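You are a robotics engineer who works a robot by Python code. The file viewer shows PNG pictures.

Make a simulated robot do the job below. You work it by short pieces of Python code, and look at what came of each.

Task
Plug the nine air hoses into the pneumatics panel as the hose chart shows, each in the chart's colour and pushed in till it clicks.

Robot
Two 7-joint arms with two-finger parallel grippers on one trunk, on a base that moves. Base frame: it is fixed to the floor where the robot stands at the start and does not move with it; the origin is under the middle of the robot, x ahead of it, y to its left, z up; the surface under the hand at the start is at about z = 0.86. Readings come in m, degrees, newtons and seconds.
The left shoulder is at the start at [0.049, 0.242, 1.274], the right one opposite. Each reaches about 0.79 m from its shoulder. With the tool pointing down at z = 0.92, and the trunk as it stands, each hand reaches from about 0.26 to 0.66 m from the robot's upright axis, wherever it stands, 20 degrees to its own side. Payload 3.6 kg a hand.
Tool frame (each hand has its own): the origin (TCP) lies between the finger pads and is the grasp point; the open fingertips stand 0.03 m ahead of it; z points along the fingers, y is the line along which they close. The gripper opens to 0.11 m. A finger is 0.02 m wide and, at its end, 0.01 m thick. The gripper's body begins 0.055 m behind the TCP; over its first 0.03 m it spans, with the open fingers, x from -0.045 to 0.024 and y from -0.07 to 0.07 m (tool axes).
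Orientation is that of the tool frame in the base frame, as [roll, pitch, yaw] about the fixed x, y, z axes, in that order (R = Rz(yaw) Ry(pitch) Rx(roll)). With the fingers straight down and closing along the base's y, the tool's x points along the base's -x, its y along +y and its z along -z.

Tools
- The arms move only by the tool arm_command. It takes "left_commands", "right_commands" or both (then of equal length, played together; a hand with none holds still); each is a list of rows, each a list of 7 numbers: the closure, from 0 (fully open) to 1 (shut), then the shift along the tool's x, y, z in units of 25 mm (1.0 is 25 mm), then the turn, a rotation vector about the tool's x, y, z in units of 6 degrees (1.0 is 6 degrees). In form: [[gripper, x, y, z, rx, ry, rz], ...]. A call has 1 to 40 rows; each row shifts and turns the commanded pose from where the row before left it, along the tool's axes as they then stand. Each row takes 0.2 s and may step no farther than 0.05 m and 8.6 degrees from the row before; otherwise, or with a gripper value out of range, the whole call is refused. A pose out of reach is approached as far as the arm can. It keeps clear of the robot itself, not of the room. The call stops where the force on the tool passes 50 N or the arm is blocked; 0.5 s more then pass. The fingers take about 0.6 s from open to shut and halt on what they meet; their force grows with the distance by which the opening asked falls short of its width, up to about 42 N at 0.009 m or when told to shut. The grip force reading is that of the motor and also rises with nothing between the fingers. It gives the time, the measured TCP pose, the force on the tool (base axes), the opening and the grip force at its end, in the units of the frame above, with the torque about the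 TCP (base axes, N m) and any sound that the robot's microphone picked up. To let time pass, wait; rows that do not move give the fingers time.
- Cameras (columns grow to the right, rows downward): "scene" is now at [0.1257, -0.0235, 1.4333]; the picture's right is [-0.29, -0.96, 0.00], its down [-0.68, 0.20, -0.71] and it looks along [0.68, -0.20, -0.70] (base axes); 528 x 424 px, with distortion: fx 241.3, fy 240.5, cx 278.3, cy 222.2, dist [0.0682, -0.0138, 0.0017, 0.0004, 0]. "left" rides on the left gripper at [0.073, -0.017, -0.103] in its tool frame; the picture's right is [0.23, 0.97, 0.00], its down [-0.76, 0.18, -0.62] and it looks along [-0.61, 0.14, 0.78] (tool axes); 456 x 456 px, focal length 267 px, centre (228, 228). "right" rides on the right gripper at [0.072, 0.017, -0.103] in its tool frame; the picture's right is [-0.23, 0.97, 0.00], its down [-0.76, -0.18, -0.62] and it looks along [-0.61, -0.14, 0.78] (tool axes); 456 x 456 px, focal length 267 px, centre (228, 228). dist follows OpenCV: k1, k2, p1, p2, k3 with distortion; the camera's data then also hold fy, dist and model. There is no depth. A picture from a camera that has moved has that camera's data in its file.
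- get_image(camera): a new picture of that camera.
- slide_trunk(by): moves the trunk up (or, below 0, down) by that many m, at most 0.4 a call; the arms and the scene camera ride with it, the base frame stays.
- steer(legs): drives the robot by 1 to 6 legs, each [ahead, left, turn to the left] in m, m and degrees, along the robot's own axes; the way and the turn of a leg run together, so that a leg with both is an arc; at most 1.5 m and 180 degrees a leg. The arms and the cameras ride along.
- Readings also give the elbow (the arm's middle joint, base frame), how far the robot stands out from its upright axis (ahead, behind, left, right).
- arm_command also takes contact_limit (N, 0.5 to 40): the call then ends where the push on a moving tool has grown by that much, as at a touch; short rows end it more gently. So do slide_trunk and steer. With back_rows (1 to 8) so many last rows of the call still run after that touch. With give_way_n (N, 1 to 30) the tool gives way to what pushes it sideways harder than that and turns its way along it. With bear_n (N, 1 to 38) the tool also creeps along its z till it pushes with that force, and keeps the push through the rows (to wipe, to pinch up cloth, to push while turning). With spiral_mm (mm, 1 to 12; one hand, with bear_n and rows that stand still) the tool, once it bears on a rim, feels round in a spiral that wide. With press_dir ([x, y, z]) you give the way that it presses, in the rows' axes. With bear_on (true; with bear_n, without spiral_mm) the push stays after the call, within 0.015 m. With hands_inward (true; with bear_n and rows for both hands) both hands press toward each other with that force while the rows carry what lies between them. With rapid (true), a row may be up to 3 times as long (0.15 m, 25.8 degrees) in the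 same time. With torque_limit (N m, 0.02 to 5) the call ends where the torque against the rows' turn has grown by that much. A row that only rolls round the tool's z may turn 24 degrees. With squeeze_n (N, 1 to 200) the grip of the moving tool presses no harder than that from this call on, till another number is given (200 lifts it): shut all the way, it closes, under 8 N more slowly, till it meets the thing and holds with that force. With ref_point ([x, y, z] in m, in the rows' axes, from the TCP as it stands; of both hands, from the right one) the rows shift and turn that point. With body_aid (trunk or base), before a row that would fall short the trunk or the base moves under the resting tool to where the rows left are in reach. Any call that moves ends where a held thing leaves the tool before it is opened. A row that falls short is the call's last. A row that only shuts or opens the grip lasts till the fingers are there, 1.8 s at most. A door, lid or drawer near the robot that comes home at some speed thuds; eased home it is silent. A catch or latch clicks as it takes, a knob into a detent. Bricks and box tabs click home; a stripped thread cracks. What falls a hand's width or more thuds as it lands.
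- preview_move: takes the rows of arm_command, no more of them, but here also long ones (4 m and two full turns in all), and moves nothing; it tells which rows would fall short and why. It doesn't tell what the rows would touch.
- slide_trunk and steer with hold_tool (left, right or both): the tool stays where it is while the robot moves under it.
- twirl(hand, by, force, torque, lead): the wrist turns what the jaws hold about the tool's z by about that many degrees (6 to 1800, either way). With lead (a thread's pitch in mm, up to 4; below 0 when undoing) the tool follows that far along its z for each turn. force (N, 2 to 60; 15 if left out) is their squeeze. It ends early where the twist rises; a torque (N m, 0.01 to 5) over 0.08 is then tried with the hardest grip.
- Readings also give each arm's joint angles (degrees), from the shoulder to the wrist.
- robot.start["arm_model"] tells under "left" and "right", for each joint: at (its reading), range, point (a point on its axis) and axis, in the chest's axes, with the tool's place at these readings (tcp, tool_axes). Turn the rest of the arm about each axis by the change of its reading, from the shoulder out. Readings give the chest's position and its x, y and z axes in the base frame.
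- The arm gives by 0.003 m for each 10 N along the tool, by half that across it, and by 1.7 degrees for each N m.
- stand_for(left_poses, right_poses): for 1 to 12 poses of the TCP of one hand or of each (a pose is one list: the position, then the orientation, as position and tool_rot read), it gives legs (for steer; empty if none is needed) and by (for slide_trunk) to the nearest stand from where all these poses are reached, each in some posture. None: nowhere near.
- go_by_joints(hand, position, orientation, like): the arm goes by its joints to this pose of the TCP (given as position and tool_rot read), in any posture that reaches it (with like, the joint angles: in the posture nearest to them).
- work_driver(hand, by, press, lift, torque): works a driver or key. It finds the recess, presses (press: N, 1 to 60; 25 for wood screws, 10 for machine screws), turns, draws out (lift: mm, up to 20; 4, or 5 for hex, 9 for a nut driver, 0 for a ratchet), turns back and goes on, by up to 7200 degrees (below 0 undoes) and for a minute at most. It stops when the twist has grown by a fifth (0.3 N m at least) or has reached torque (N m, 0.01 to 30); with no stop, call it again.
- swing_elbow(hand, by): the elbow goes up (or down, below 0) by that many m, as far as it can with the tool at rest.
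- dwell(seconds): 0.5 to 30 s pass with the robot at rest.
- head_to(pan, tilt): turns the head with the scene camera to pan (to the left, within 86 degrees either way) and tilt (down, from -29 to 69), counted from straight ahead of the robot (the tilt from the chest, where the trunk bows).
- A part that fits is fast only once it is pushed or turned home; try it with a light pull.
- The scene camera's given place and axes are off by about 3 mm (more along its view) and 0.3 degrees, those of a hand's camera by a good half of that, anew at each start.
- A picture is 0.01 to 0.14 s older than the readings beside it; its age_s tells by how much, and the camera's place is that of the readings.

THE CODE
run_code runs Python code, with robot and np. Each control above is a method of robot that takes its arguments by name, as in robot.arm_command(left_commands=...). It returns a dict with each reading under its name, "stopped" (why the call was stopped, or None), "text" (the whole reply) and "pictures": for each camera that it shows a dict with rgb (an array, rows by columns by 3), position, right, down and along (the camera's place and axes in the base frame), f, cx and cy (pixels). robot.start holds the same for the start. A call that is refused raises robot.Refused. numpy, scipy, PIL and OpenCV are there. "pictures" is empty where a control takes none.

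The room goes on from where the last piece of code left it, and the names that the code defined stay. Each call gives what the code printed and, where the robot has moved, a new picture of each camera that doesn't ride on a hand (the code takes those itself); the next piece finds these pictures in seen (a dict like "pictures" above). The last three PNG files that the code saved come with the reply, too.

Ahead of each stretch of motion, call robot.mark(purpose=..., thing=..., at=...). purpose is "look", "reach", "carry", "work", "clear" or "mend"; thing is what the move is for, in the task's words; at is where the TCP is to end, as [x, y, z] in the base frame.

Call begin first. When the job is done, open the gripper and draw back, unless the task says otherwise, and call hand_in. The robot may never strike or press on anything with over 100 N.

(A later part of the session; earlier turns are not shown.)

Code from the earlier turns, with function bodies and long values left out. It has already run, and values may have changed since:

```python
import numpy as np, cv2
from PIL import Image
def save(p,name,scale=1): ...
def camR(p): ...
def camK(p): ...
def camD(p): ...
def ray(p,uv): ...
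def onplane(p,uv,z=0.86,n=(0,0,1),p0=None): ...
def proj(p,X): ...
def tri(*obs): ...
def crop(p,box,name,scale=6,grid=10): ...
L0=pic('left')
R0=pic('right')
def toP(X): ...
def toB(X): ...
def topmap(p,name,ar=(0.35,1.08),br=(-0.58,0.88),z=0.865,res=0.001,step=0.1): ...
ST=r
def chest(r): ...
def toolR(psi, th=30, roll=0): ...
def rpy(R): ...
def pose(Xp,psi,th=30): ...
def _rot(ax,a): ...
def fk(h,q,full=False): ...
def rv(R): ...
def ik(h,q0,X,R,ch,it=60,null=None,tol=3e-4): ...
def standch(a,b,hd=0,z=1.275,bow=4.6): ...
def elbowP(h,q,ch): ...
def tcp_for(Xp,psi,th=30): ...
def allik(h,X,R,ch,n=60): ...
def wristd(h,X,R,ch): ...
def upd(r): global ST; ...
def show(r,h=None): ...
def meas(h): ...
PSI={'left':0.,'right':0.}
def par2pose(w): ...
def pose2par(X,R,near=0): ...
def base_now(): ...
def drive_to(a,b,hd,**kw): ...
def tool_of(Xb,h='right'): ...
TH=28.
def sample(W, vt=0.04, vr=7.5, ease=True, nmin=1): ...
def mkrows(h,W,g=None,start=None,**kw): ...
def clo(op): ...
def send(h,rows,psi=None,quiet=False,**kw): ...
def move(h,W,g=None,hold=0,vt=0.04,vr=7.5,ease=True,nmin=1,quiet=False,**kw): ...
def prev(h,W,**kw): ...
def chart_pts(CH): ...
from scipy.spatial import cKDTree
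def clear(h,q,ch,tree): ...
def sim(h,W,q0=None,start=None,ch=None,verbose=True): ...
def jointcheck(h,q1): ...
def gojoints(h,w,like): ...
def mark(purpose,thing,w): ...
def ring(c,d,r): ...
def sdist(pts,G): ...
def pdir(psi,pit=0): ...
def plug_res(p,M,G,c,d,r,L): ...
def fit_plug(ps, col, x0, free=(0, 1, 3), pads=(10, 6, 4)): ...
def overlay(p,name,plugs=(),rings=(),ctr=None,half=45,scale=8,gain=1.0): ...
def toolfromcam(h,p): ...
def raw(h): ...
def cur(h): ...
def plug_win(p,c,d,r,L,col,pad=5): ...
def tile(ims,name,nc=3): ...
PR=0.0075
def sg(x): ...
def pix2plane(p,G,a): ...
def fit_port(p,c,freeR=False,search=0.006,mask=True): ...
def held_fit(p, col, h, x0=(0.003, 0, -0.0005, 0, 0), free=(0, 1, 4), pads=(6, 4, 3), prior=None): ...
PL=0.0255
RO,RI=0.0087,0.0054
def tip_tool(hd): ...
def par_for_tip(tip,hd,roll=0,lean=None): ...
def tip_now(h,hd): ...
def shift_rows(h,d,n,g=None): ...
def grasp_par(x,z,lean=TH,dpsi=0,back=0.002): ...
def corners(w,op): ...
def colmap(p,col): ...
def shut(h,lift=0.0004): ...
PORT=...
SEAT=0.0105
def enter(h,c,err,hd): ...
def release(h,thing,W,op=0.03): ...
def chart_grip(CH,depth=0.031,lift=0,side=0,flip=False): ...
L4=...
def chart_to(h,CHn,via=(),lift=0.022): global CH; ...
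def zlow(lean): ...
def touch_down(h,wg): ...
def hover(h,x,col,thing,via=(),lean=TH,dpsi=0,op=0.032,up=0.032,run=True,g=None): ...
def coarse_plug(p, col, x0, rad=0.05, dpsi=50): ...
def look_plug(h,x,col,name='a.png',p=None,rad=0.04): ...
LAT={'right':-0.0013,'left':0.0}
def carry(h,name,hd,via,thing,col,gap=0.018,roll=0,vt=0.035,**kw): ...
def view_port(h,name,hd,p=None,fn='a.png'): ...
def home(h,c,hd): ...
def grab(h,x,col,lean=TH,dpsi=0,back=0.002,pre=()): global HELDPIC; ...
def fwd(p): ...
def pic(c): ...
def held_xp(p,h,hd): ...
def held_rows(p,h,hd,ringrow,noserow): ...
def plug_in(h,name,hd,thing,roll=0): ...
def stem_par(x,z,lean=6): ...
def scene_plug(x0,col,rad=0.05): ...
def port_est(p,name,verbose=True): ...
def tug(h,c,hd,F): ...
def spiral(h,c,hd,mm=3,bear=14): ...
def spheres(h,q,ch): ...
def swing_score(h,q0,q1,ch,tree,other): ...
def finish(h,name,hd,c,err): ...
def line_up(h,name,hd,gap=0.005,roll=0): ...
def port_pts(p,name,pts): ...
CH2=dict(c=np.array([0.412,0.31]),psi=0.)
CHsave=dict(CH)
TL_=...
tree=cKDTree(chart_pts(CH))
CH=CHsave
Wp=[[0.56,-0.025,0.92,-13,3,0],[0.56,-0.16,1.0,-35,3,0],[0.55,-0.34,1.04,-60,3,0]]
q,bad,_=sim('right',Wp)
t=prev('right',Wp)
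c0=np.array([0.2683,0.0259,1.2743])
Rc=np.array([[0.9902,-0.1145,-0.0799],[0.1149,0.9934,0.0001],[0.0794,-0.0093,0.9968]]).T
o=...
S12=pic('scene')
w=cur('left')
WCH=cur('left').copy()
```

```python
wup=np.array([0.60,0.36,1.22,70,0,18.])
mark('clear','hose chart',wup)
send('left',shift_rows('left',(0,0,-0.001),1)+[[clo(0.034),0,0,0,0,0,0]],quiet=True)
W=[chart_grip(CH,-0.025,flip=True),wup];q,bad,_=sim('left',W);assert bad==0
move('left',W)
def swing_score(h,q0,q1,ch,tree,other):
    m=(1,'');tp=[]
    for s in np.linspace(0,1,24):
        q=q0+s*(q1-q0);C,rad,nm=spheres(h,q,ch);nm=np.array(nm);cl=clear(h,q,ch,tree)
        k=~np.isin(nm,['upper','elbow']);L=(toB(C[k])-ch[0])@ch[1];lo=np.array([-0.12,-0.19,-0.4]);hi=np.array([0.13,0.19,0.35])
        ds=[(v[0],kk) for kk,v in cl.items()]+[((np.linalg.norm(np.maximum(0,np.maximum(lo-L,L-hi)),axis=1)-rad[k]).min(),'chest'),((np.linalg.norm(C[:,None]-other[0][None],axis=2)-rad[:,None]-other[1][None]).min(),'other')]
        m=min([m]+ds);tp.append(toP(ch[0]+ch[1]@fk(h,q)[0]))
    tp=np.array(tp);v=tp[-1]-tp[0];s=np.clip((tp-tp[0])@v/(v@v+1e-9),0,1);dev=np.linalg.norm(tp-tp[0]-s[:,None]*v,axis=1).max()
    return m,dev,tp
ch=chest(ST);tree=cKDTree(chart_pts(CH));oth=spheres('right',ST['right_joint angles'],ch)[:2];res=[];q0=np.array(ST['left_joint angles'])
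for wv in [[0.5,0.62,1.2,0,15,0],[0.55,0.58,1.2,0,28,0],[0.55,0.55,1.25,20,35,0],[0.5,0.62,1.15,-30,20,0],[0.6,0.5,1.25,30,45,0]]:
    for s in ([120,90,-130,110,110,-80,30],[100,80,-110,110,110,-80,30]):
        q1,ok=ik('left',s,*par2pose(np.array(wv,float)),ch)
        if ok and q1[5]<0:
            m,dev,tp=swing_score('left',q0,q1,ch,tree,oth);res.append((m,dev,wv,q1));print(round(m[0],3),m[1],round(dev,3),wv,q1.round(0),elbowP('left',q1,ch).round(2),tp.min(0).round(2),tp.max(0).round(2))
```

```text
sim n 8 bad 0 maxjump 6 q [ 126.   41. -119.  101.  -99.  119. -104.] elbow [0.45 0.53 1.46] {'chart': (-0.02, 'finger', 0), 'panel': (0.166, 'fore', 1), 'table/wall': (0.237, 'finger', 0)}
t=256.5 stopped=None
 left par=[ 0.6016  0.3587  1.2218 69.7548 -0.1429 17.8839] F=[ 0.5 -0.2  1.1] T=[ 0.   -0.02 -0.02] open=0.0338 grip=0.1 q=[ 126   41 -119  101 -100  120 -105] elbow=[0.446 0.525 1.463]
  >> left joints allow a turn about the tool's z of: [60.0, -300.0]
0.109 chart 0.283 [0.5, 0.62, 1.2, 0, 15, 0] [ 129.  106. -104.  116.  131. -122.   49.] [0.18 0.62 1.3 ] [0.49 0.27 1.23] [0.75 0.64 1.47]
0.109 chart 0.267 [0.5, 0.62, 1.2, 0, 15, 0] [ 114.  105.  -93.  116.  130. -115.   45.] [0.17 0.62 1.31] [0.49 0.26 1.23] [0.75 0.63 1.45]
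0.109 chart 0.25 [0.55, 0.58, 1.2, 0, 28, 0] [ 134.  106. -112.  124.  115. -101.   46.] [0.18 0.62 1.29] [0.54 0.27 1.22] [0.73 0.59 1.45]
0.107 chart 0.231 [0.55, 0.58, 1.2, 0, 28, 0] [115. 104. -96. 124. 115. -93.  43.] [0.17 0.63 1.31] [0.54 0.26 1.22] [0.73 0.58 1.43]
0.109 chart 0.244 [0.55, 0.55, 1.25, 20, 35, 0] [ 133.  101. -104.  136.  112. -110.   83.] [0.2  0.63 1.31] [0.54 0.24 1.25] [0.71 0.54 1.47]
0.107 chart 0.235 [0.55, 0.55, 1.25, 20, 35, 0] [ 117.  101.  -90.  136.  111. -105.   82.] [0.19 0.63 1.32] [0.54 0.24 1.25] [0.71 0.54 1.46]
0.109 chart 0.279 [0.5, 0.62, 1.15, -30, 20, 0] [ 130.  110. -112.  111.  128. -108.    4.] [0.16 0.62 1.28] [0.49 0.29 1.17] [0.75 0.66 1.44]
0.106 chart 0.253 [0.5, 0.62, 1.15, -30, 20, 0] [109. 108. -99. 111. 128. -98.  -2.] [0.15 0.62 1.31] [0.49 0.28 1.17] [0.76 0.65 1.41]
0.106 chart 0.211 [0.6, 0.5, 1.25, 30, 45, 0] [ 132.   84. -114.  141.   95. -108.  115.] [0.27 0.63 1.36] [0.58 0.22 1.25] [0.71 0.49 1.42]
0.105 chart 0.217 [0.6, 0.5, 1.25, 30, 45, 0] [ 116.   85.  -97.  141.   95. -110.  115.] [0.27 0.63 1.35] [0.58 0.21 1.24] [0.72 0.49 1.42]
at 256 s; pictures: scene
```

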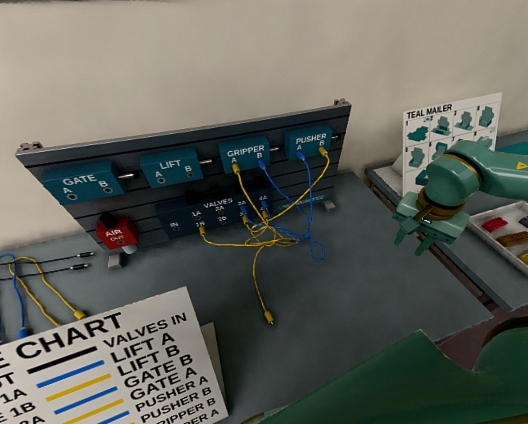

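```python
ch2=standch(0.25,0.32,-44,1.333,3.0);oth2=spheres('right',ST['right_joint angles'],ch2)[:2]
t,Rt=fk('left',q0);print(pose2par(ch2[0]+ch2[1]@t,ch2[1]@Rt),clear('left',q0,ch2,tree))
for wv in [[0.82,0.52,1.1,-80,15,0],[0.78,0.52,1.15,-60,10,0],[0.75,0.55,1.1,-70,20,0],[0.78,0.45,1.2,-50,25,0],[0.72,0.45,1.2,-30,25,0]]:
    for s in ([110,80,-130,90,140,-80,-30],[90,75,-105,90,140,-80,-30]):
        q1,ok=ik('left',s,*par2pose(np.array(wv,float)),ch2)
        if ok and q1[5]<0:
            m,dev,tp=swing_score('left',q0,q1,ch2,tree,oth2);print(round(m[0],3),m[1],round(dev,3),wv,q1.round(0),elbowP('left',q1,ch2).round(2),tp.min(0).round(2),tp.max(0).round(2))
print('now')
for wv in [[0.6,0.5,1.2,20,35,0],[0.6,0.45,1.25,20,45,0],[0.62,0.5,1.2,0,45,0],[0.65,0.5,1.2,0,35,0],[0.62,0.55,1.15,-10,45,0]]:
    for s in ([140,80,-135,130,100,-80,60],[120,80,-110,130,100,-80,60]):
        q1,ok=ik('left',s,*par2pose(np.array(wv,float)),ch)
        if ok and q1[5]<0:
            m,dev,tp=swing_score('left',q0,q1,ch,tree,oth);t,Rt=fk('left',q1);print(round(m[0],3),m[1],round(dev,3),wv,q1.round(0),tp.min(0).round(2),tp.max(0).round(2),'after',pose2par(ch2[0]+ch2[1]@t,ch2[1]@Rt).round(2))
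```

```text
[ 0.7081  0.2253  1.2199 20.9644 -0.0295 18.1209] {'chart': (np.float64(0.16635234268510826), 'finger'), 'panel': (np.float64(0.12884955129415476), 'finger'), 'table/wall': (np.float64(0.24815493372306013), 'elbow')}
0.025 panel 0.272 [0.82, 0.52, 1.1, -80, 15, 0] [ 123.  117. -112.  113.  123. -107.   -4.] [0.58 0.74 1.26] [0.69 0.13 1.13] [0.99 0.53 1.41]
-0.006 panel 0.235 [0.82, 0.52, 1.1, -80, 15, 0] [ 99. 114. -98. 113. 123. -91. -11.] [0.58 0.75 1.32] [0.67 0.13 1.13] [0.97 0.53 1.36]
0.023 panel 0.256 [0.78, 0.52, 1.15, -60, 10, 0] [ 118.  118.  -99.  125.  131. -121.   33.] [0.57 0.75 1.28] [0.67 0.12 1.18] [0.94 0.52 1.43]
0.007 panel 0.228 [0.78, 0.52, 1.15, -60, 10, 0] [  99.  118.  -87.  125.  128. -107.   26.] [0.56 0.76 1.32] [0.66 0.12 1.18] [0.93 0.52 1.4 ]
0.04 panel 0.255 [0.75, 0.55, 1.1, -70, 20, 0] [ 116.  135. -104.  127.  122. -104.    0.] [0.48 0.77 1.25] [0.68 0.15 1.12] [0.95 0.56 1.4 ]
-0.004 panel 0.21 [0.75, 0.55, 1.1, -70, 20, 0] [ 95. 132. -97. 127. 120. -82. -10.] [0.48 0.78 1.32] [0.67 0.16 1.12] [0.92 0.56 1.35]
0.036 panel 0.242 [0.78, 0.45, 1.2, -50, 25, 0] [ 122.  116.  -95.  134.  125. -108.   48.] [0.58 0.74 1.28] [0.65 0.13 1.22] [0.89 0.46 1.46]
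0.03 panel 0.215 [0.78, 0.45, 1.2, -50, 25, 0] [102. 116. -81. 134. 122. -96.  42.] [0.57 0.75 1.32] [0.64 0.13 1.22] [0.88 0.46 1.43]
now
0.076 chart 0.184 [0.6, 0.5, 1.2, 20, 35, 0] [ 146.   87. -134.  136.   95.  -94.   94.] [0.59 0.24 1.22] [0.72 0.49 1.4 ] after [  0.81   0.32   1.2  -29.    34.77   0.06]
0.076 chart 0.19 [0.6, 0.5, 1.2, 20, 35, 0] [ 123.   88. -111.  136.   95.  -96.   94.] [0.59 0.23 1.22] [0.72 0.49 1.4 ] after [  0.81   0.32   1.2  -29.01  34.77   0.06]
0.079 chart 0.175 [0.62, 0.5, 1.2, 0, 45, 0] [ 144.   99. -133.  135.   85.  -75.   58.] [0.6  0.27 1.22] [0.7 0.5 1.4] after [  0.83   0.3    1.2  -49.    44.75  -0.03]
0.079 chart 0.162 [0.62, 0.5, 1.2, 0, 45, 0] [ 119.   97. -110.  135.   84.  -70.   58.] [0.6  0.25 1.22] [0.7  0.5  1.38] after [  0.83   0.3    1.2  -49.    44.75  -0.03]
0.097 chart 0.196 [0.65, 0.5, 1.2, 0, 35, 0] [ 141.   84. -133.  124.   97.  -75.   58.] [0.61 0.25 1.22] [0.74 0.5  1.4 ] after [  0.85   0.28   1.2  -49.01  34.74  -0.03]
0.097 chart 0.199 [0.65, 0.5, 1.2, 0, 35, 0] [ 120.   85. -110.  124.   98.  -78.   59.] [0.61 0.24 1.22] [0.75 0.5  1.4 ] after [  0.85   0.28   1.2  -49.    34.75  -0.03]
0.061 chart 0.191 [0.62, 0.55, 1.15, -10, 45, 0] [ 141.  107. -135.  122.   93.  -63.   23.] [0.6  0.3  1.17] [0.72 0.57 1.39] after [  0.86   0.34   1.15 -58.99  44.76  -0.07]
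0.061 chart 0.16 [0.62, 0.55, 1.15, -10, 45, 0] [ 114.  102. -115.  122.   92.  -52.   22.] [0.6  0.28 1.17] [0.72 0.55 1.36] after [  0.86   0.34   1.15 -58.99  44.76  -0.07]
at 256 s; pictures: none, as the robot has not moved
```

```python
best=None
for wv in [[0.57,0.53,1.26,10,42,0],[0.56,0.52,1.25,0,45,0],[0.58,0.5,1.25,5,48,0],[0.57,0.55,1.24,-5,45,0]]:
    for s in ([144,99,-133,135,85,-75,58],[125,97,-112,135,84,-70,58]):
        q1,ok=ik('left',s,*par2pose(np.array(wv,float)),ch)
        if ok and q1[5]<0:
            m,dev,tp=swing_score('left',q0,q1,ch,tree,oth);t,Rt=fk('left',q1)
            dm=min(min(v[0] for v in clear('left',q1,standch(0.23+0.02*s_+0.03*np.sin(np.pi*s_),0.08+0.24*s_,5-49*s_,1.333,3.0),tree).values()) for s_ in np.linspace(0,1,8))
            print(round(m[0],3),m[1],round(dev,3),wv,q1.round(0),'after',pose2par(ch2[0]+ch2[1]@t,ch2[1]@Rt).round(2),round(dm,3))
            if dev<0.195 and m[0]>0.07 and dm>0.05 and (best is None or dm>best[0]): best=(dm,wv,q1)
if best:
    mark('reach','black hose plug',[0.9,0.455,0.869,-97,28,0])
    gojoints('left',np.array(best[1],float),best[2])
```

```text
0.109 chart 0.244 [0.57, 0.53, 1.26, 10, 42, 0] [ 147.  104. -117.  137.  106. -102.   71.] after [  0.82   0.36   1.26 -39.    41.75   0.02] 0.059
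0.108 chart 0.233 [0.57, 0.53, 1.26, 10, 42, 0] [ 129.  102. -101.  137.  104.  -96.   70.] after [  0.82   0.36   1.26 -39.    41.75   0.02] 0.059
0.109 chart 0.242 [0.56, 0.52, 1.25, 0, 45, 0] [ 147.  111. -116.  139.  107.  -96.   54.] after [  0.8    0.36   1.25 -49.    44.75  -0.03] 0.062
0.107 chart 0.224 [0.56, 0.52, 1.25, 0, 45, 0] [ 129.  109. -102.  139.  104.  -86.   52.] after [  0.8    0.36   1.25 -49.    44.75  -0.03] 0.062
0.109 chart 0.25 [0.57, 0.55, 1.24, -5, 45, 0] [ 147.  113. -117.  131.  108.  -91.   39.] after [  0.83   0.37   1.24 -54.    44.75  -0.05] 0.032
0.108 chart 0.229 [0.57, 0.55, 1.24, -5, 45, 0] [ 127.  110. -103.  131.  107.  -80.   36.] after [  0.83   0.37   1.24 -54.    44.76  -0.05] 0.032
at 256 s; pictures: none, as the robot has not moved
```

```python
mark('reach','black hose plug',[0.9,0.455,0.869,-97,28,0])
done=False
for wv,s in [([0.57,0.51,1.22,0,46,0],[122,106,-105,139,95,-75,54]),([0.62,0.5,1.2,0,45,0],[119,97,-110,135,84,-70,58])]:
    q1,ok=ik('left',s,*par2pose(np.array(wv,float)),ch);m,dev,tp=swing_score('left',q0,q1,ch,tree,oth);print(ok,q1.round(0),m,dev)
    if ok and m[0]>0.06:
        try: gojoints('left',np.array(wv,float),q1);done=True;break
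        except robot.Refused as e: print('refused',e)
if done:
    q1=np.array(ST['left_joint angles'])
    print([ {k:round(v[0],3) for k,v in clear('left',q1,standch(0.23+0.02*s_+0.03*np.sin(np.pi*s_),0.08+0.24*s_,5-49*s_,1.333,3.0),tree).items()} for s_ in (0.4,0.6,0.8,1)])
```

```text
True [ 122.  109. -105.  141.   93.  -76.   53.] (np.float64(0.09243304529222271), 'chart') 0.18217391645849004
t=260.6 stopped=None
 left par=[ 0.5697  0.509   1.2192  0.0508 45.7521  0.0145] F=[-0.2  0.1  0.3] T=[ 0.01  0.04 -0.01] open=0.0338 grip=0.1 q=[ 116  108 -100  141   93  -74   53] elbow=[0.154 0.618 1.304]
[{'chart': np.float64(0.112), 'panel': np.float64(0.15), 'table/wall': np.float64(0.306)}, {'chart': np.float64(0.131), 'panel': np.float64(0.092), 'table/wall': np.float64(0.257)}, {'chart': np.float64(0.15), 'panel': np.float64(0.055), 'table/wall': np.float64(0.234)}, {'chart': np.float64(0.16), 'panel': np.float64(0.05), 'table/wall': np.float64(0.233)}]
at 261 s; pictures: scene
```

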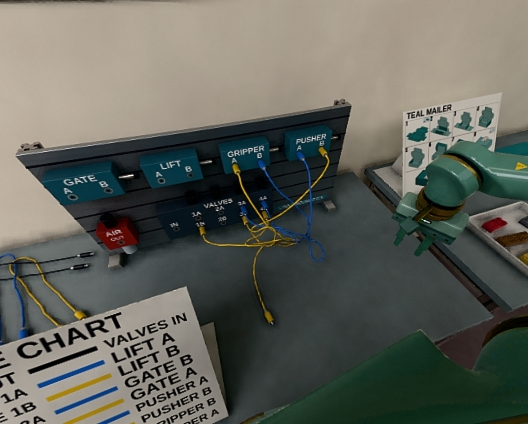

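```python
r=drive_to(0.25,0.32,-44);PSI['left']=-49;PSI['right']=-109;show(r)
r=upd(robot.head_to(pan=58,tilt=52))
S13=pic('scene');L6=pic('left');save(S13,'a.png',2);topmap(S13,'b.png',ar=(0.4,1.06),br=(0.1,0.85),z=0.8675,res=0.0008,step=0.05)
```

```text
base [  0.2525   0.3208 -45.2   ] None 263.6
t=263.6 stopped=None
 left par=[  0.8061   0.3395   1.2191 -50.4209  45.6522  -0.0552] F=[-0.7  0.1  0.8] T=[-0.05  0.02  0.01] open=0.0338 grip=0.0 q=[ 116  108 -100  141   93  -74   53] elbow=[0.623 0.729 1.301]
 right par=[   0.1383   -0.191     1.0366 -109.9271    2.7637    0.0476] F=[ 0.  -0.1  0. ] T=[ 0.02 -0.01  0.01] open=0.0346 grip=0.1 q=[ 107   98 -121  127 -132   94 -112] elbow=[-0.124 -0.083  1.318]
at 266 s; pictures: scene, a.png, b.png
```

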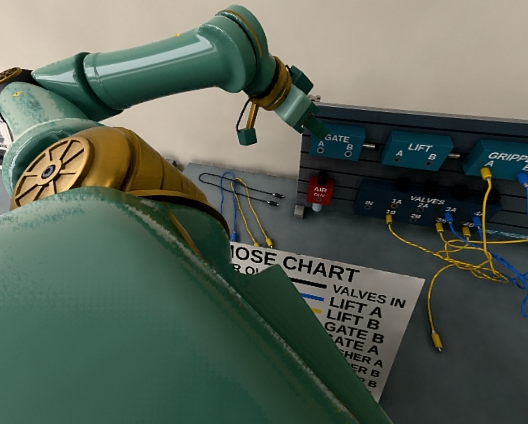

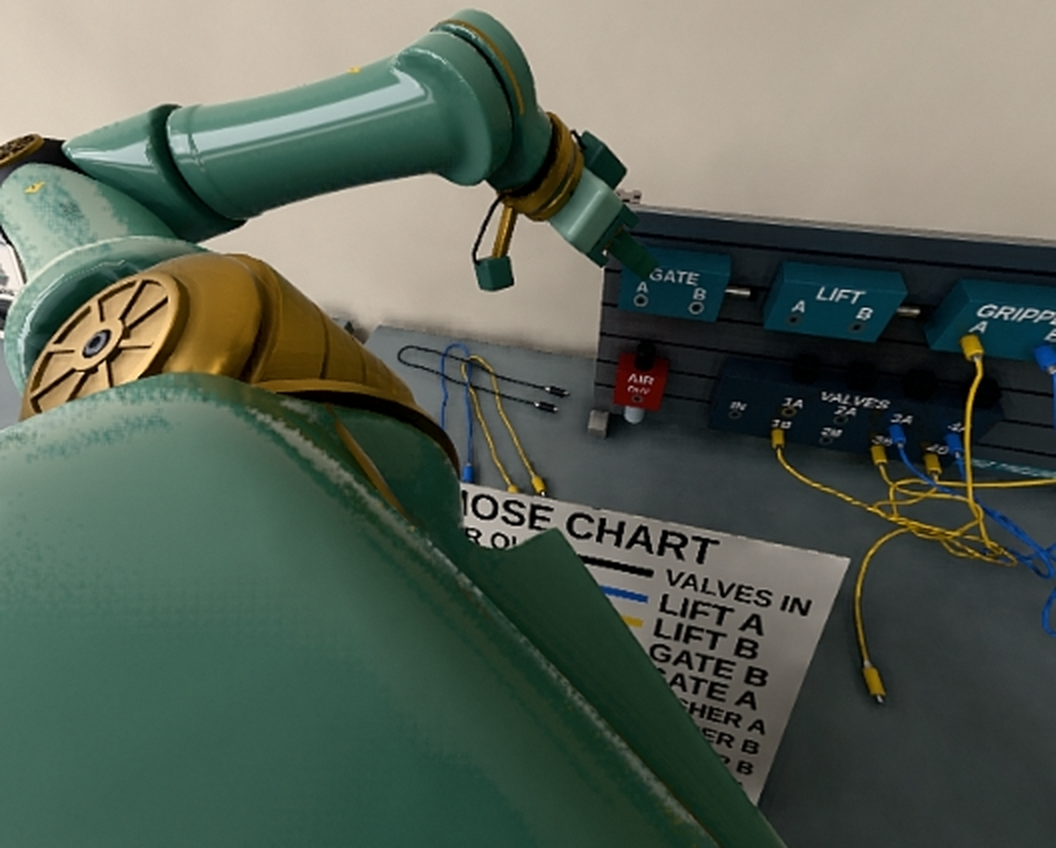

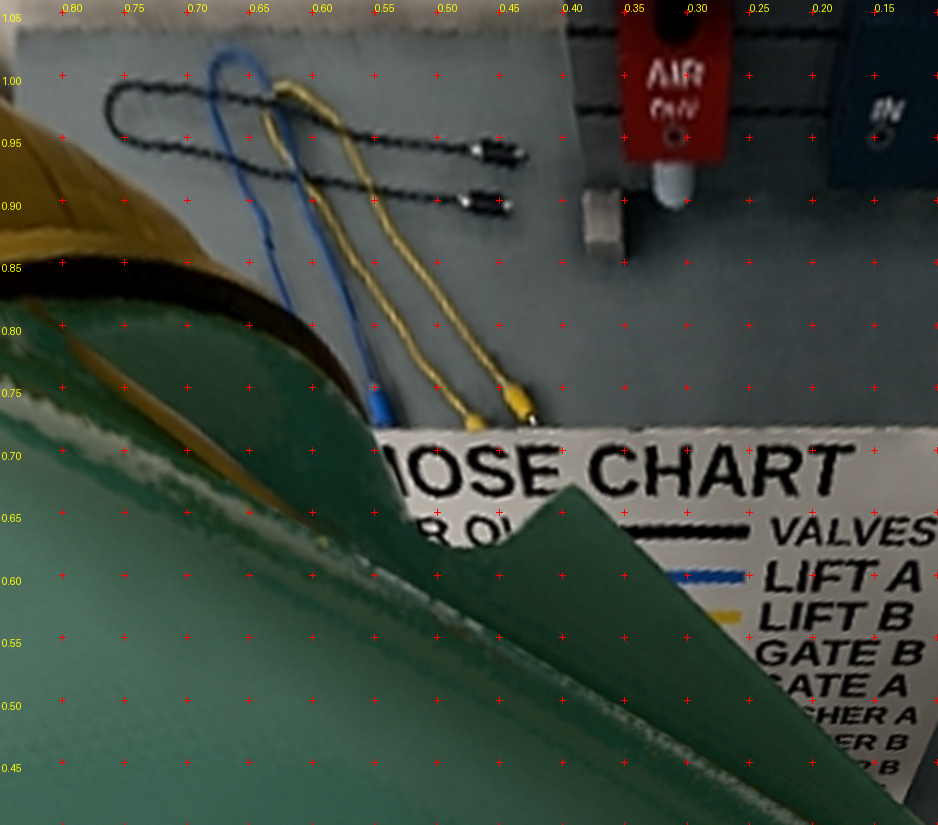

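```python
for h,p in (('left',L0),('right',R0)):
    X,R=toolfromcam(h,p);print(h,[proj(p,X+R@[xx,y,0.03]).round(1).tolist() for y in (-0.055,0.055) for xx in (0.01,-0.01)])
tile([overlay(L0,None,ctr=(128,162),half=30,scale=8,gain=1.5),overlay(L0,None,ctr=(322,200),half=30,scale=8,gain=1.5)],'b.png',2)
xk=np.array([0.938,0.45,0.8675,-97]);wg=grasp_par(xk,0.869);via=[[0.80,0.43,1.15,-65,36,0],[0.88,0.47,1.0,-90,28,0]]
q,bad,wo=sim('left',via+[wg+[0,0,0.03,0,0,0],wg]);t=prev('left',via+[wg+[0,0,0.03,0,0,0],wg-[0,0,0.003,0,0,0]])
```

```text
left [[128.0, 144.0], [128.0, 178.0], [325.3, 186.9], [310.7, 214.5]]
right [[130.1, 188.4], [144.8, 216.2], [329.0, 145.1], [329.0, 179.3]]
sim n 16 bad 0 maxjump 23 q [ 49.  68. -90.  46. 162. -61. -88.] elbow [0.72 0.59 1.24] {'chart': (0.116, 'upper', 15), 'panel': (0.046, 'finger', 0), 'table/wall': (0.004, 'finger', 15)}
preview 13 rows: every row is in reach
at 266 s; pictures: scene, b.png
```

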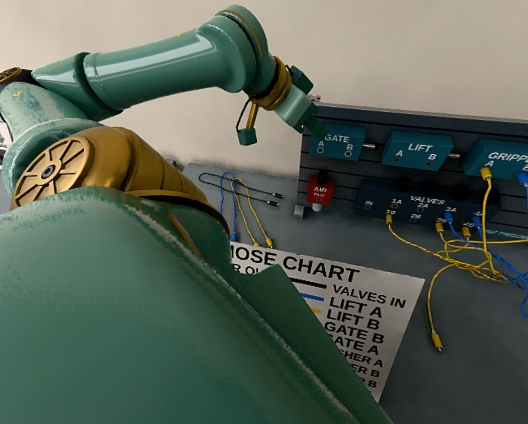

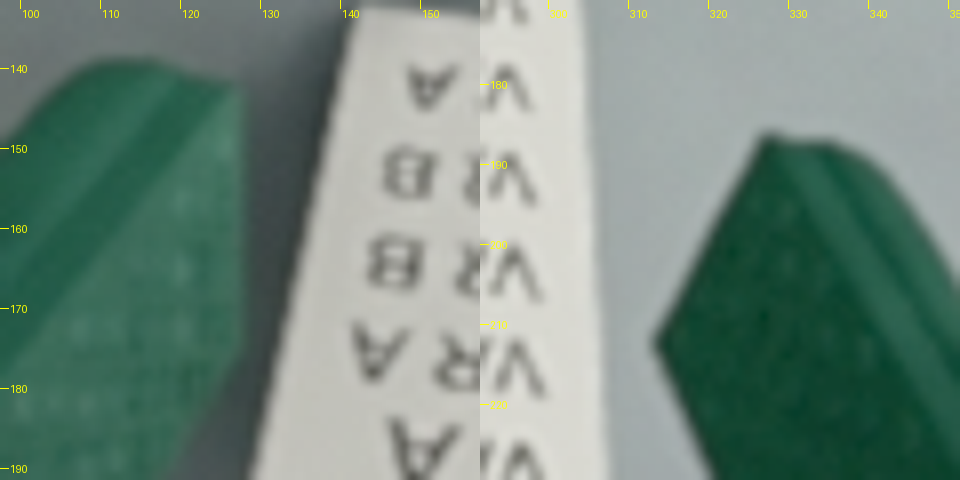

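```python
LAT['left']=0.0005;UPB={'left':-0.001,'right':0.0}
_colmap=colmap
def colmap(p,col):
    if col!='k': return _colmap(p,col)
    I=p['rgb'].astype(np.float32).mean(2);I=cv2.morphologyEx(I,cv2.MORPH_OPEN,np.ones((5,5)));return np.clip((KT[1]-I)/(KT[1]-KT[0]),0,1)
KT=(22,50)
mark('reach','black hose plug',wg)
move('left',via+[wg+[0,0,0.032,0,0,0]],g=clo(0.032))
A1=pic('left');print(A1['par']);tile([Image.fromarray(A1['rgb']).resize((720,720),Image.BICUBIC),overlay(A1,None,[np.r_[xk,0,PR,PL]],half=60,scale=6,gain=1.6)],'a.png',2)
```

```text
t=268.7 stopped=None
 left par=[  0.9398   0.4507   0.9003 -96.644   27.957   -0.0209] F=[-0.3  0.4 -0.6] T=[ 0.04 -0.02 -0.04] open=0.0315 grip=0.1 q=[  60   72 -101   53  163  -59  -86] elbow=[0.725 0.602 1.266]
  >> left joints allow a turn about the tool's z of: [90.0, -250.0]
[  0.9381   0.4523   0.9009 -96.9063  27.9473  -0.0284]
at 269 s; pictures: scene, a.png
```

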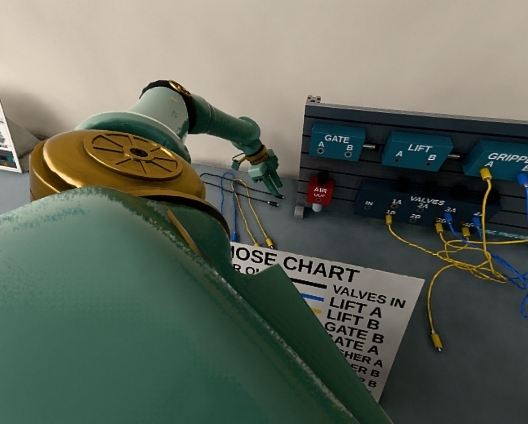

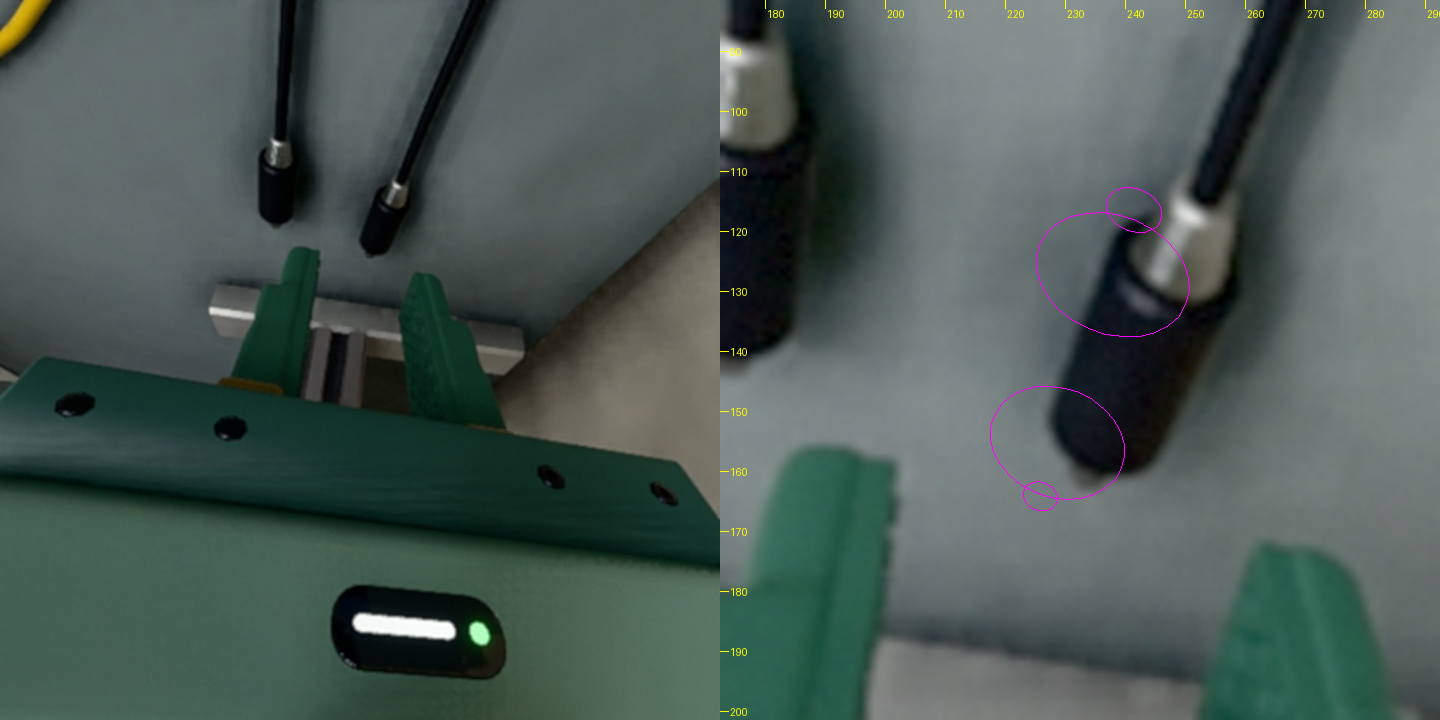

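```python
KT=(22,62)
x=look_plug('left',xk,'k',p=A1,rad=0.012,name='b.png');print(fit_plug([A1],'k',x,free=(0,1,3,5,6),pads=(4,3)))
def grab(h,x,col,lean=TH,dpsi=0,back=0.002,pre=()):
    wg=grasp_par(x,0.8603+zlow(lean),lean,dpsi,back);t=np.radians(wg[3]);wg[:2]-=LAT[h]*np.array([-np.sin(t),np.cos(t)]);w=cur(h)
    if np.linalg.norm((w-wg)[:2])>0.008 and w[2]-wg[2]>0.022: pre=list(pre)+[wg+[0,0,0.022,0,0,0]]
    dz=min(0.006,max(0.003,w[2]-wg[2]))
    move(h,list(pre)+[wg+[0,0,dz,0,0,0]],vt=0.016,vr=6,quiet=True)
    r=upd(robot.arm_command(**{h+'_commands':shift_rows(h,(0,0,-dz-0.0055),4)},contact_limit=3));w=raw(h);zt=w[2]-zlow(w[4]);print('  touch',bool(r['stopped']),'table z %.4f'%zt)
    if not r['stopped'] or zt>0.8635: print('  ODD TOUCH');return None
    if not shut(h): print('  BAD GRIP');return None
    global HELDPIC,HELDP
    p=HELDP=pic(h);up=0.0075-zlow(lean)+0.0002+UPB[h];x0=np.array([back,LAT[h],up,0,TH-lean-1.0])
    hd=held_fit(p,col,h,x0=x0)[0] if col!='k' else x0
    hd[1]=LAT[h];hd[4]=np.clip(hd[4],x0[4]-2,x0[4]+2);print('  held',hd);HELDPIC=overlay(p,None,[held_xp(p,h,hd)],ctr=(228,195),half=35,scale=7,gain=1.6);return hd
hd=None
if np.linalg.norm(x[:2]-cur('left')[:2])<0.012 and abs(x[3]-cur('left')[3])<12: hd=grab('left',x,'k')
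if hd is not None:
    w=cur('left');via=[w+[-0.02,0.0,0.045,2,0,0],[0.82,0.44,0.96,-75,28,0],[0.785,0.36,0.975,-30,28,0]]
    G2=carry('left','air',hd,via,'black hose plug to AIR OUT','k',gap=0.022,vt=0.03)
```

```text
plug [   0.9449    0.4545    0.8675 -104.5596] fit 0.34 hand [  0.938   0.452   0.901 -96.906  27.947  -0.028] [  60.   72. -101.   53.  163.  -59.  -86.]
(array([   0.9454,    0.4548,    0.8675, -102.0086,    0.    ,    0.0087,    0.0243]), 0.27358958649706194)
  touch True table z 0.8603
opening 0.0128 41.2 None
  held [ 0.002   0.0005 -0.0015  0.     -1.    ]
sim n 22 bad 0 maxjump 27 q [ 56.  69. -82. 115.  64. -92. 129.] elbow [0.73 0.58 1.26] {'chart': (0.088, 'fore', 17), 'panel': (0.006, 'finger', 21), 'table/wall': (0.018, 'finger', 0)}
t=276.2 stopped=None
 left par=[ 0.8113  0.3081  0.9701 -0.4932 28.9518 -0.198 ] F=[-0.4 -0.3 -1. ] T=[-0.03  0.   -0.01] open=0.0128 grip=41.7 q=[  44   67  -69  121   64 -100  134] elbow=[0.721 0.591 1.236]
  >> left joints allow a turn about the tool's z of: [310.0, -40.0]
  rings: air [-2.3 -2.6] 0.37 68 -> [0. 0. 0.]
  held now None
at 276 s; pictures: scene, b.png, a.png
```

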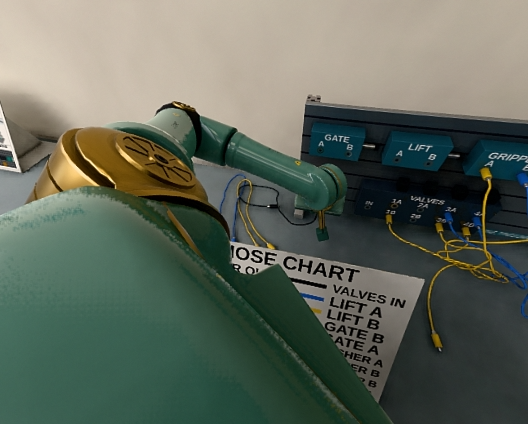

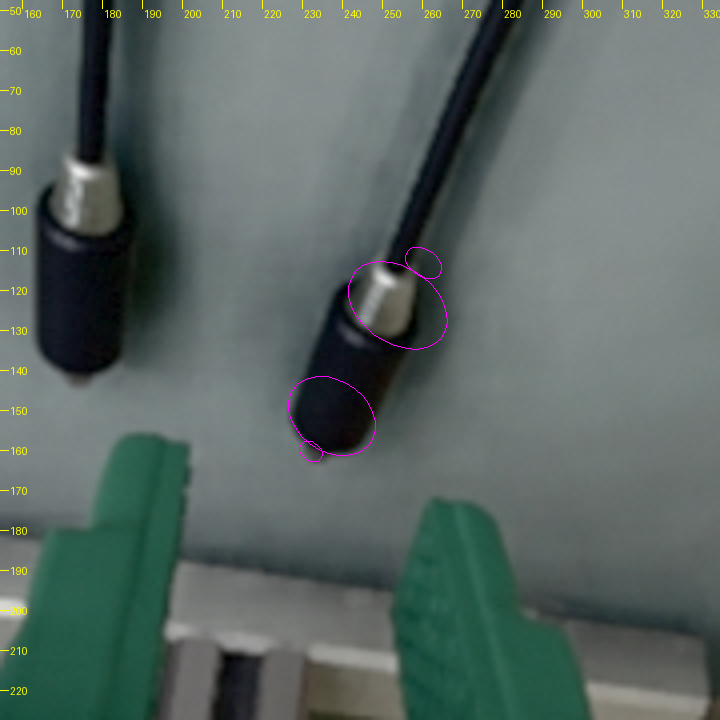

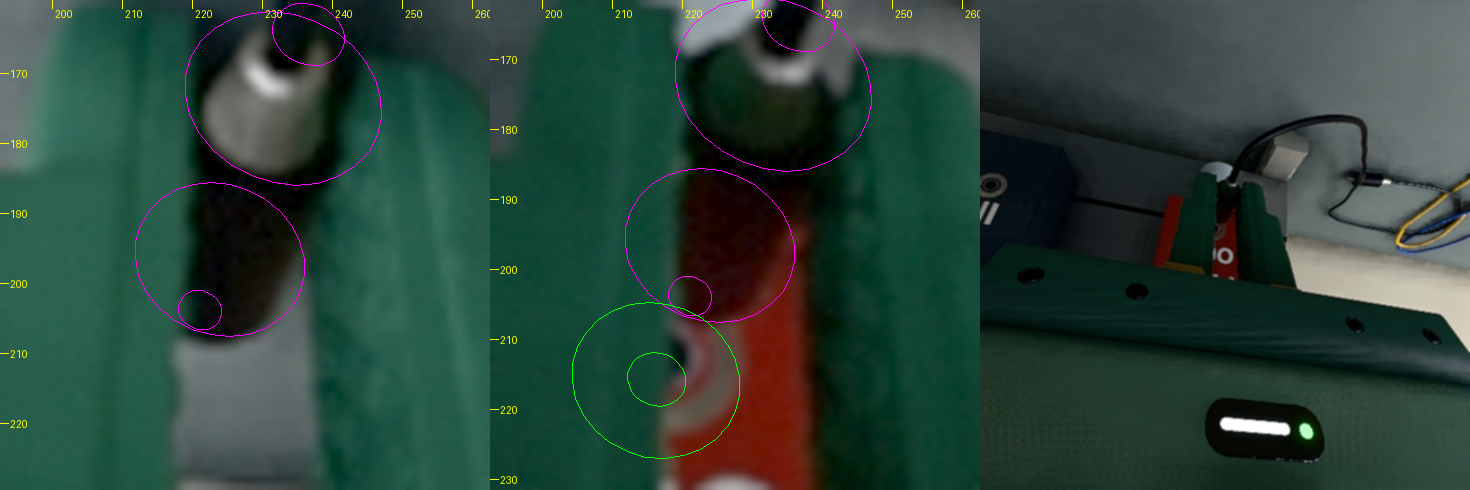

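```python
hd=held_rows(G2,'left',hd,173.3,208.6)
for a in (0.850,0.854,0.857):
    PORT['air']=(a,0.310,0.967);c=port_pts(G2,'air',[(228.8,212),(227,218),(223,221.8),(218.5,223),(227.6,207.8)]);print(a,c,fit_port(G2,(a,0.17,0.9665),search=0.005))
tile([overlay(S13,None,ctr=(319,195),half=15,scale=14,gain=1.5),overlay(S13,None,ctr=(368,203),half=15,scale=14,gain=1.5),overlay(G2,None,[held_xp(G2,'left',hd)],ctr=(228,195),half=35,scale=6,gain=1.6)],'a.png')
```

```text
held [ 0.0042  0.0005 -0.0015  0.     -3.7004]
  edge fit [-1.1  0.1]
0.85 [0.85   0.3089 0.9671] (array([0.85  , 0.1683, 0.9668]), 0.19, 245)
  edge fit [-0.5 -1.8]
0.854 [0.854  0.3095 0.9652] (array([0.854 , 0.1748, 0.9651]), 0.8, 650)
  edge fit [ 0.  -3.2]
0.857 [0.857  0.31   0.9638] (array([0.857 , 0.1728, 0.9636]), 0.9, 638)
at 276 s; pictures: a.png
```

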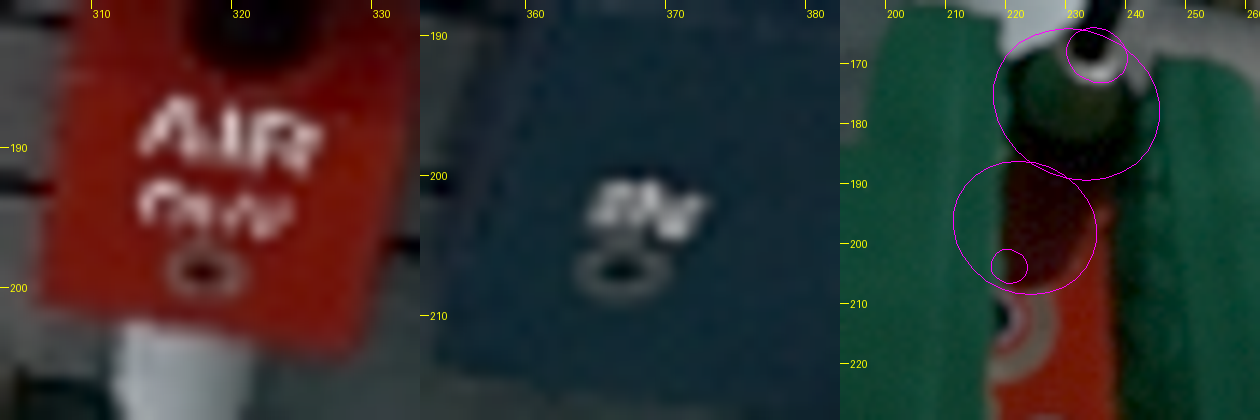

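```python
hd[1]=0.0;LAT['left']=0.0
PORT['air']=(0.858,0.3102,0.9634);PORT['vIN']=(0.858,0.172,0.9632)
mark('work','black hose plug into AIR OUT',par_for_tip(np.array(PORT['air'])+[SEAT,0,0],hd))
move('left',[par_for_tip(np.array(PORT['air'])-[0.007,0,0],hd)],vt=0.008,vr=3,quiet=True)
p=pic('left');c=np.array(PORT['air']);print(((c-tip_now('left',hd))*1000).round(1),fit_port(p,PORT['vIN']))
overlay(p,'a.png',[held_xp(p,'left',hd)],[(c,RO),(c,0.003)],ctr=(228,197),half=35,scale=8,gain=1.8)
```

```text
[5.8 0.3 0. ] (array([0.858 , 0.172 , 0.9639]), 0.93, 221)
at 278 s; pictures: scene, a.png
```

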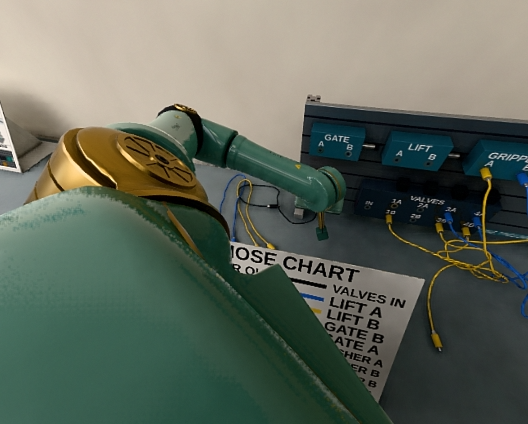

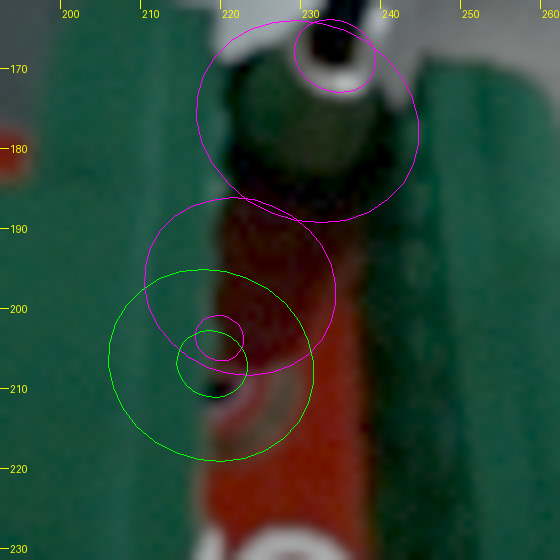

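```python
c=c+[0,-0.0005,0.0005];err=c-tip_now('left',hd)
ok=finish('left','air',hd,c,err);print(ok,tip_now('left',hd))
if ok:
    W=[[0.77,0.34,1.05,-15,24,0],[0.79,0.45,1.06,-70,12,0]];sim('left',W)
    release('left','black hose plug in AIR OUT',W)
    L7=pic('left');S14=pic('scene');save(L7,'a.png',1.8);topmap(L7,'b.png',ar=(0.7,1.05),br=(0.3,0.7),z=0.8675,res=0.0005,step=0.05)
```

```text
entered mm 0.4 F [-1.5  0.4 -1.8] False None
  home mm 8.3 F [-16.5   2.1   0.9] heard snap
  tug F [ 2.4 -1.6 -0.9] moved mm 0.7 heard None
True [0.867  0.31   0.9643]
sim n 15 bad 0 maxjump 11 q [ 48. 109. -69. 125. 107. -62.  10.] elbow [0.64 0.71 1.4 ] {'chart': (0.059, 'cam', 3), 'panel': (0.02, 'finger', 0), 'table/wall': (0.112, 'finger', 0)}
t=285.1 stopped=None
 left par=[  0.7901   0.4508   1.06   -70.0195  12.2737   0.2516] F=[-0.4  0.   0.1] T=[ 0.03 -0.01 -0.02] open=0.0304 grip=0.1 q=[ 48 109 -68 125 107 -61  10] elbow=[0.633 0.714 1.395]
  >> left joints allow a turn about the tool's z of: [180.0, -160.0]
at 285 s; pictures: scene, a.png, b.png
```

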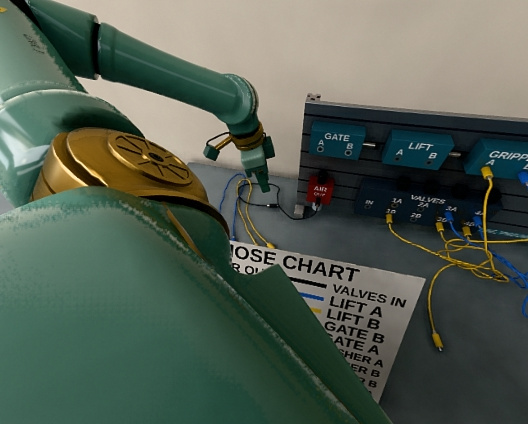

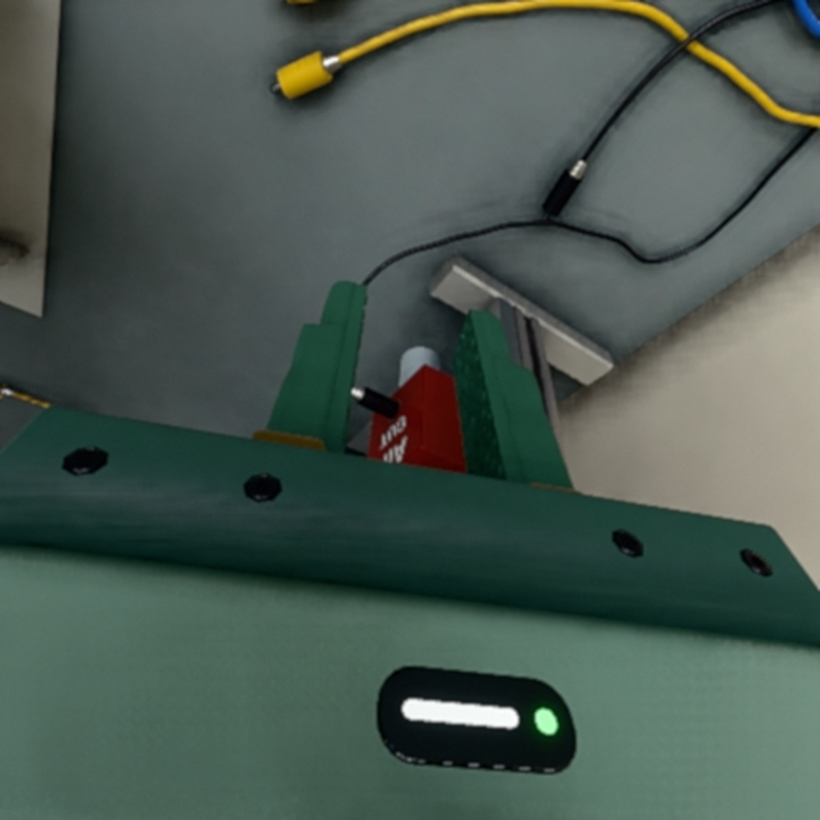

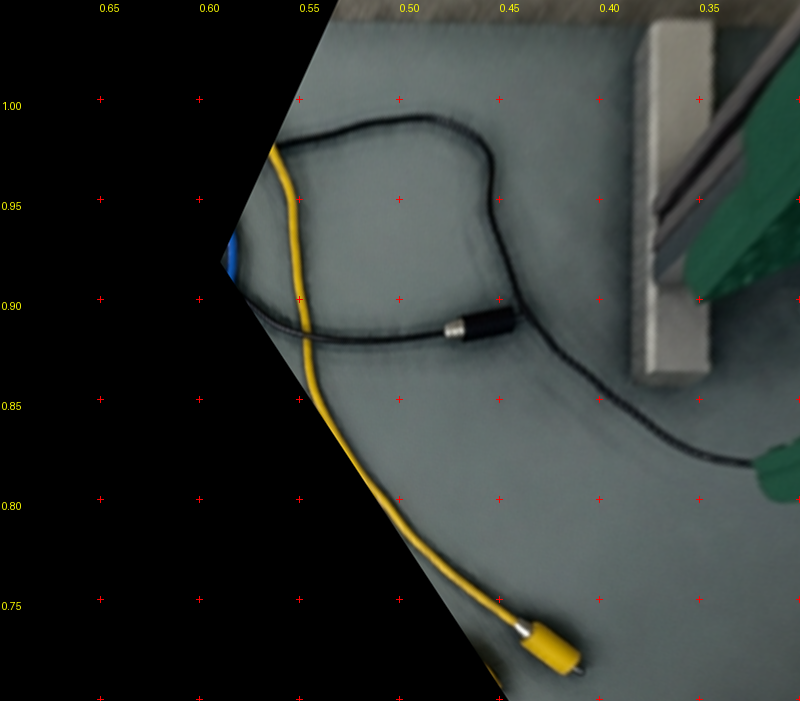

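```python
S=pic('scene');L=pic('left')
save(S,'s.png',2);save(L,'l.png',2);topmap(S,'t.png',ar=(0.35,1.08),br=(-0.1,0.88))
print(cur('left'),base_now())
```

```text
[  0.7891   0.4495   1.0587 -69.9926  12.2842   0.2839] [  0.2525   0.3206 -45.1   ]
at 285 s; pictures: s.png, l.png, t.png
```

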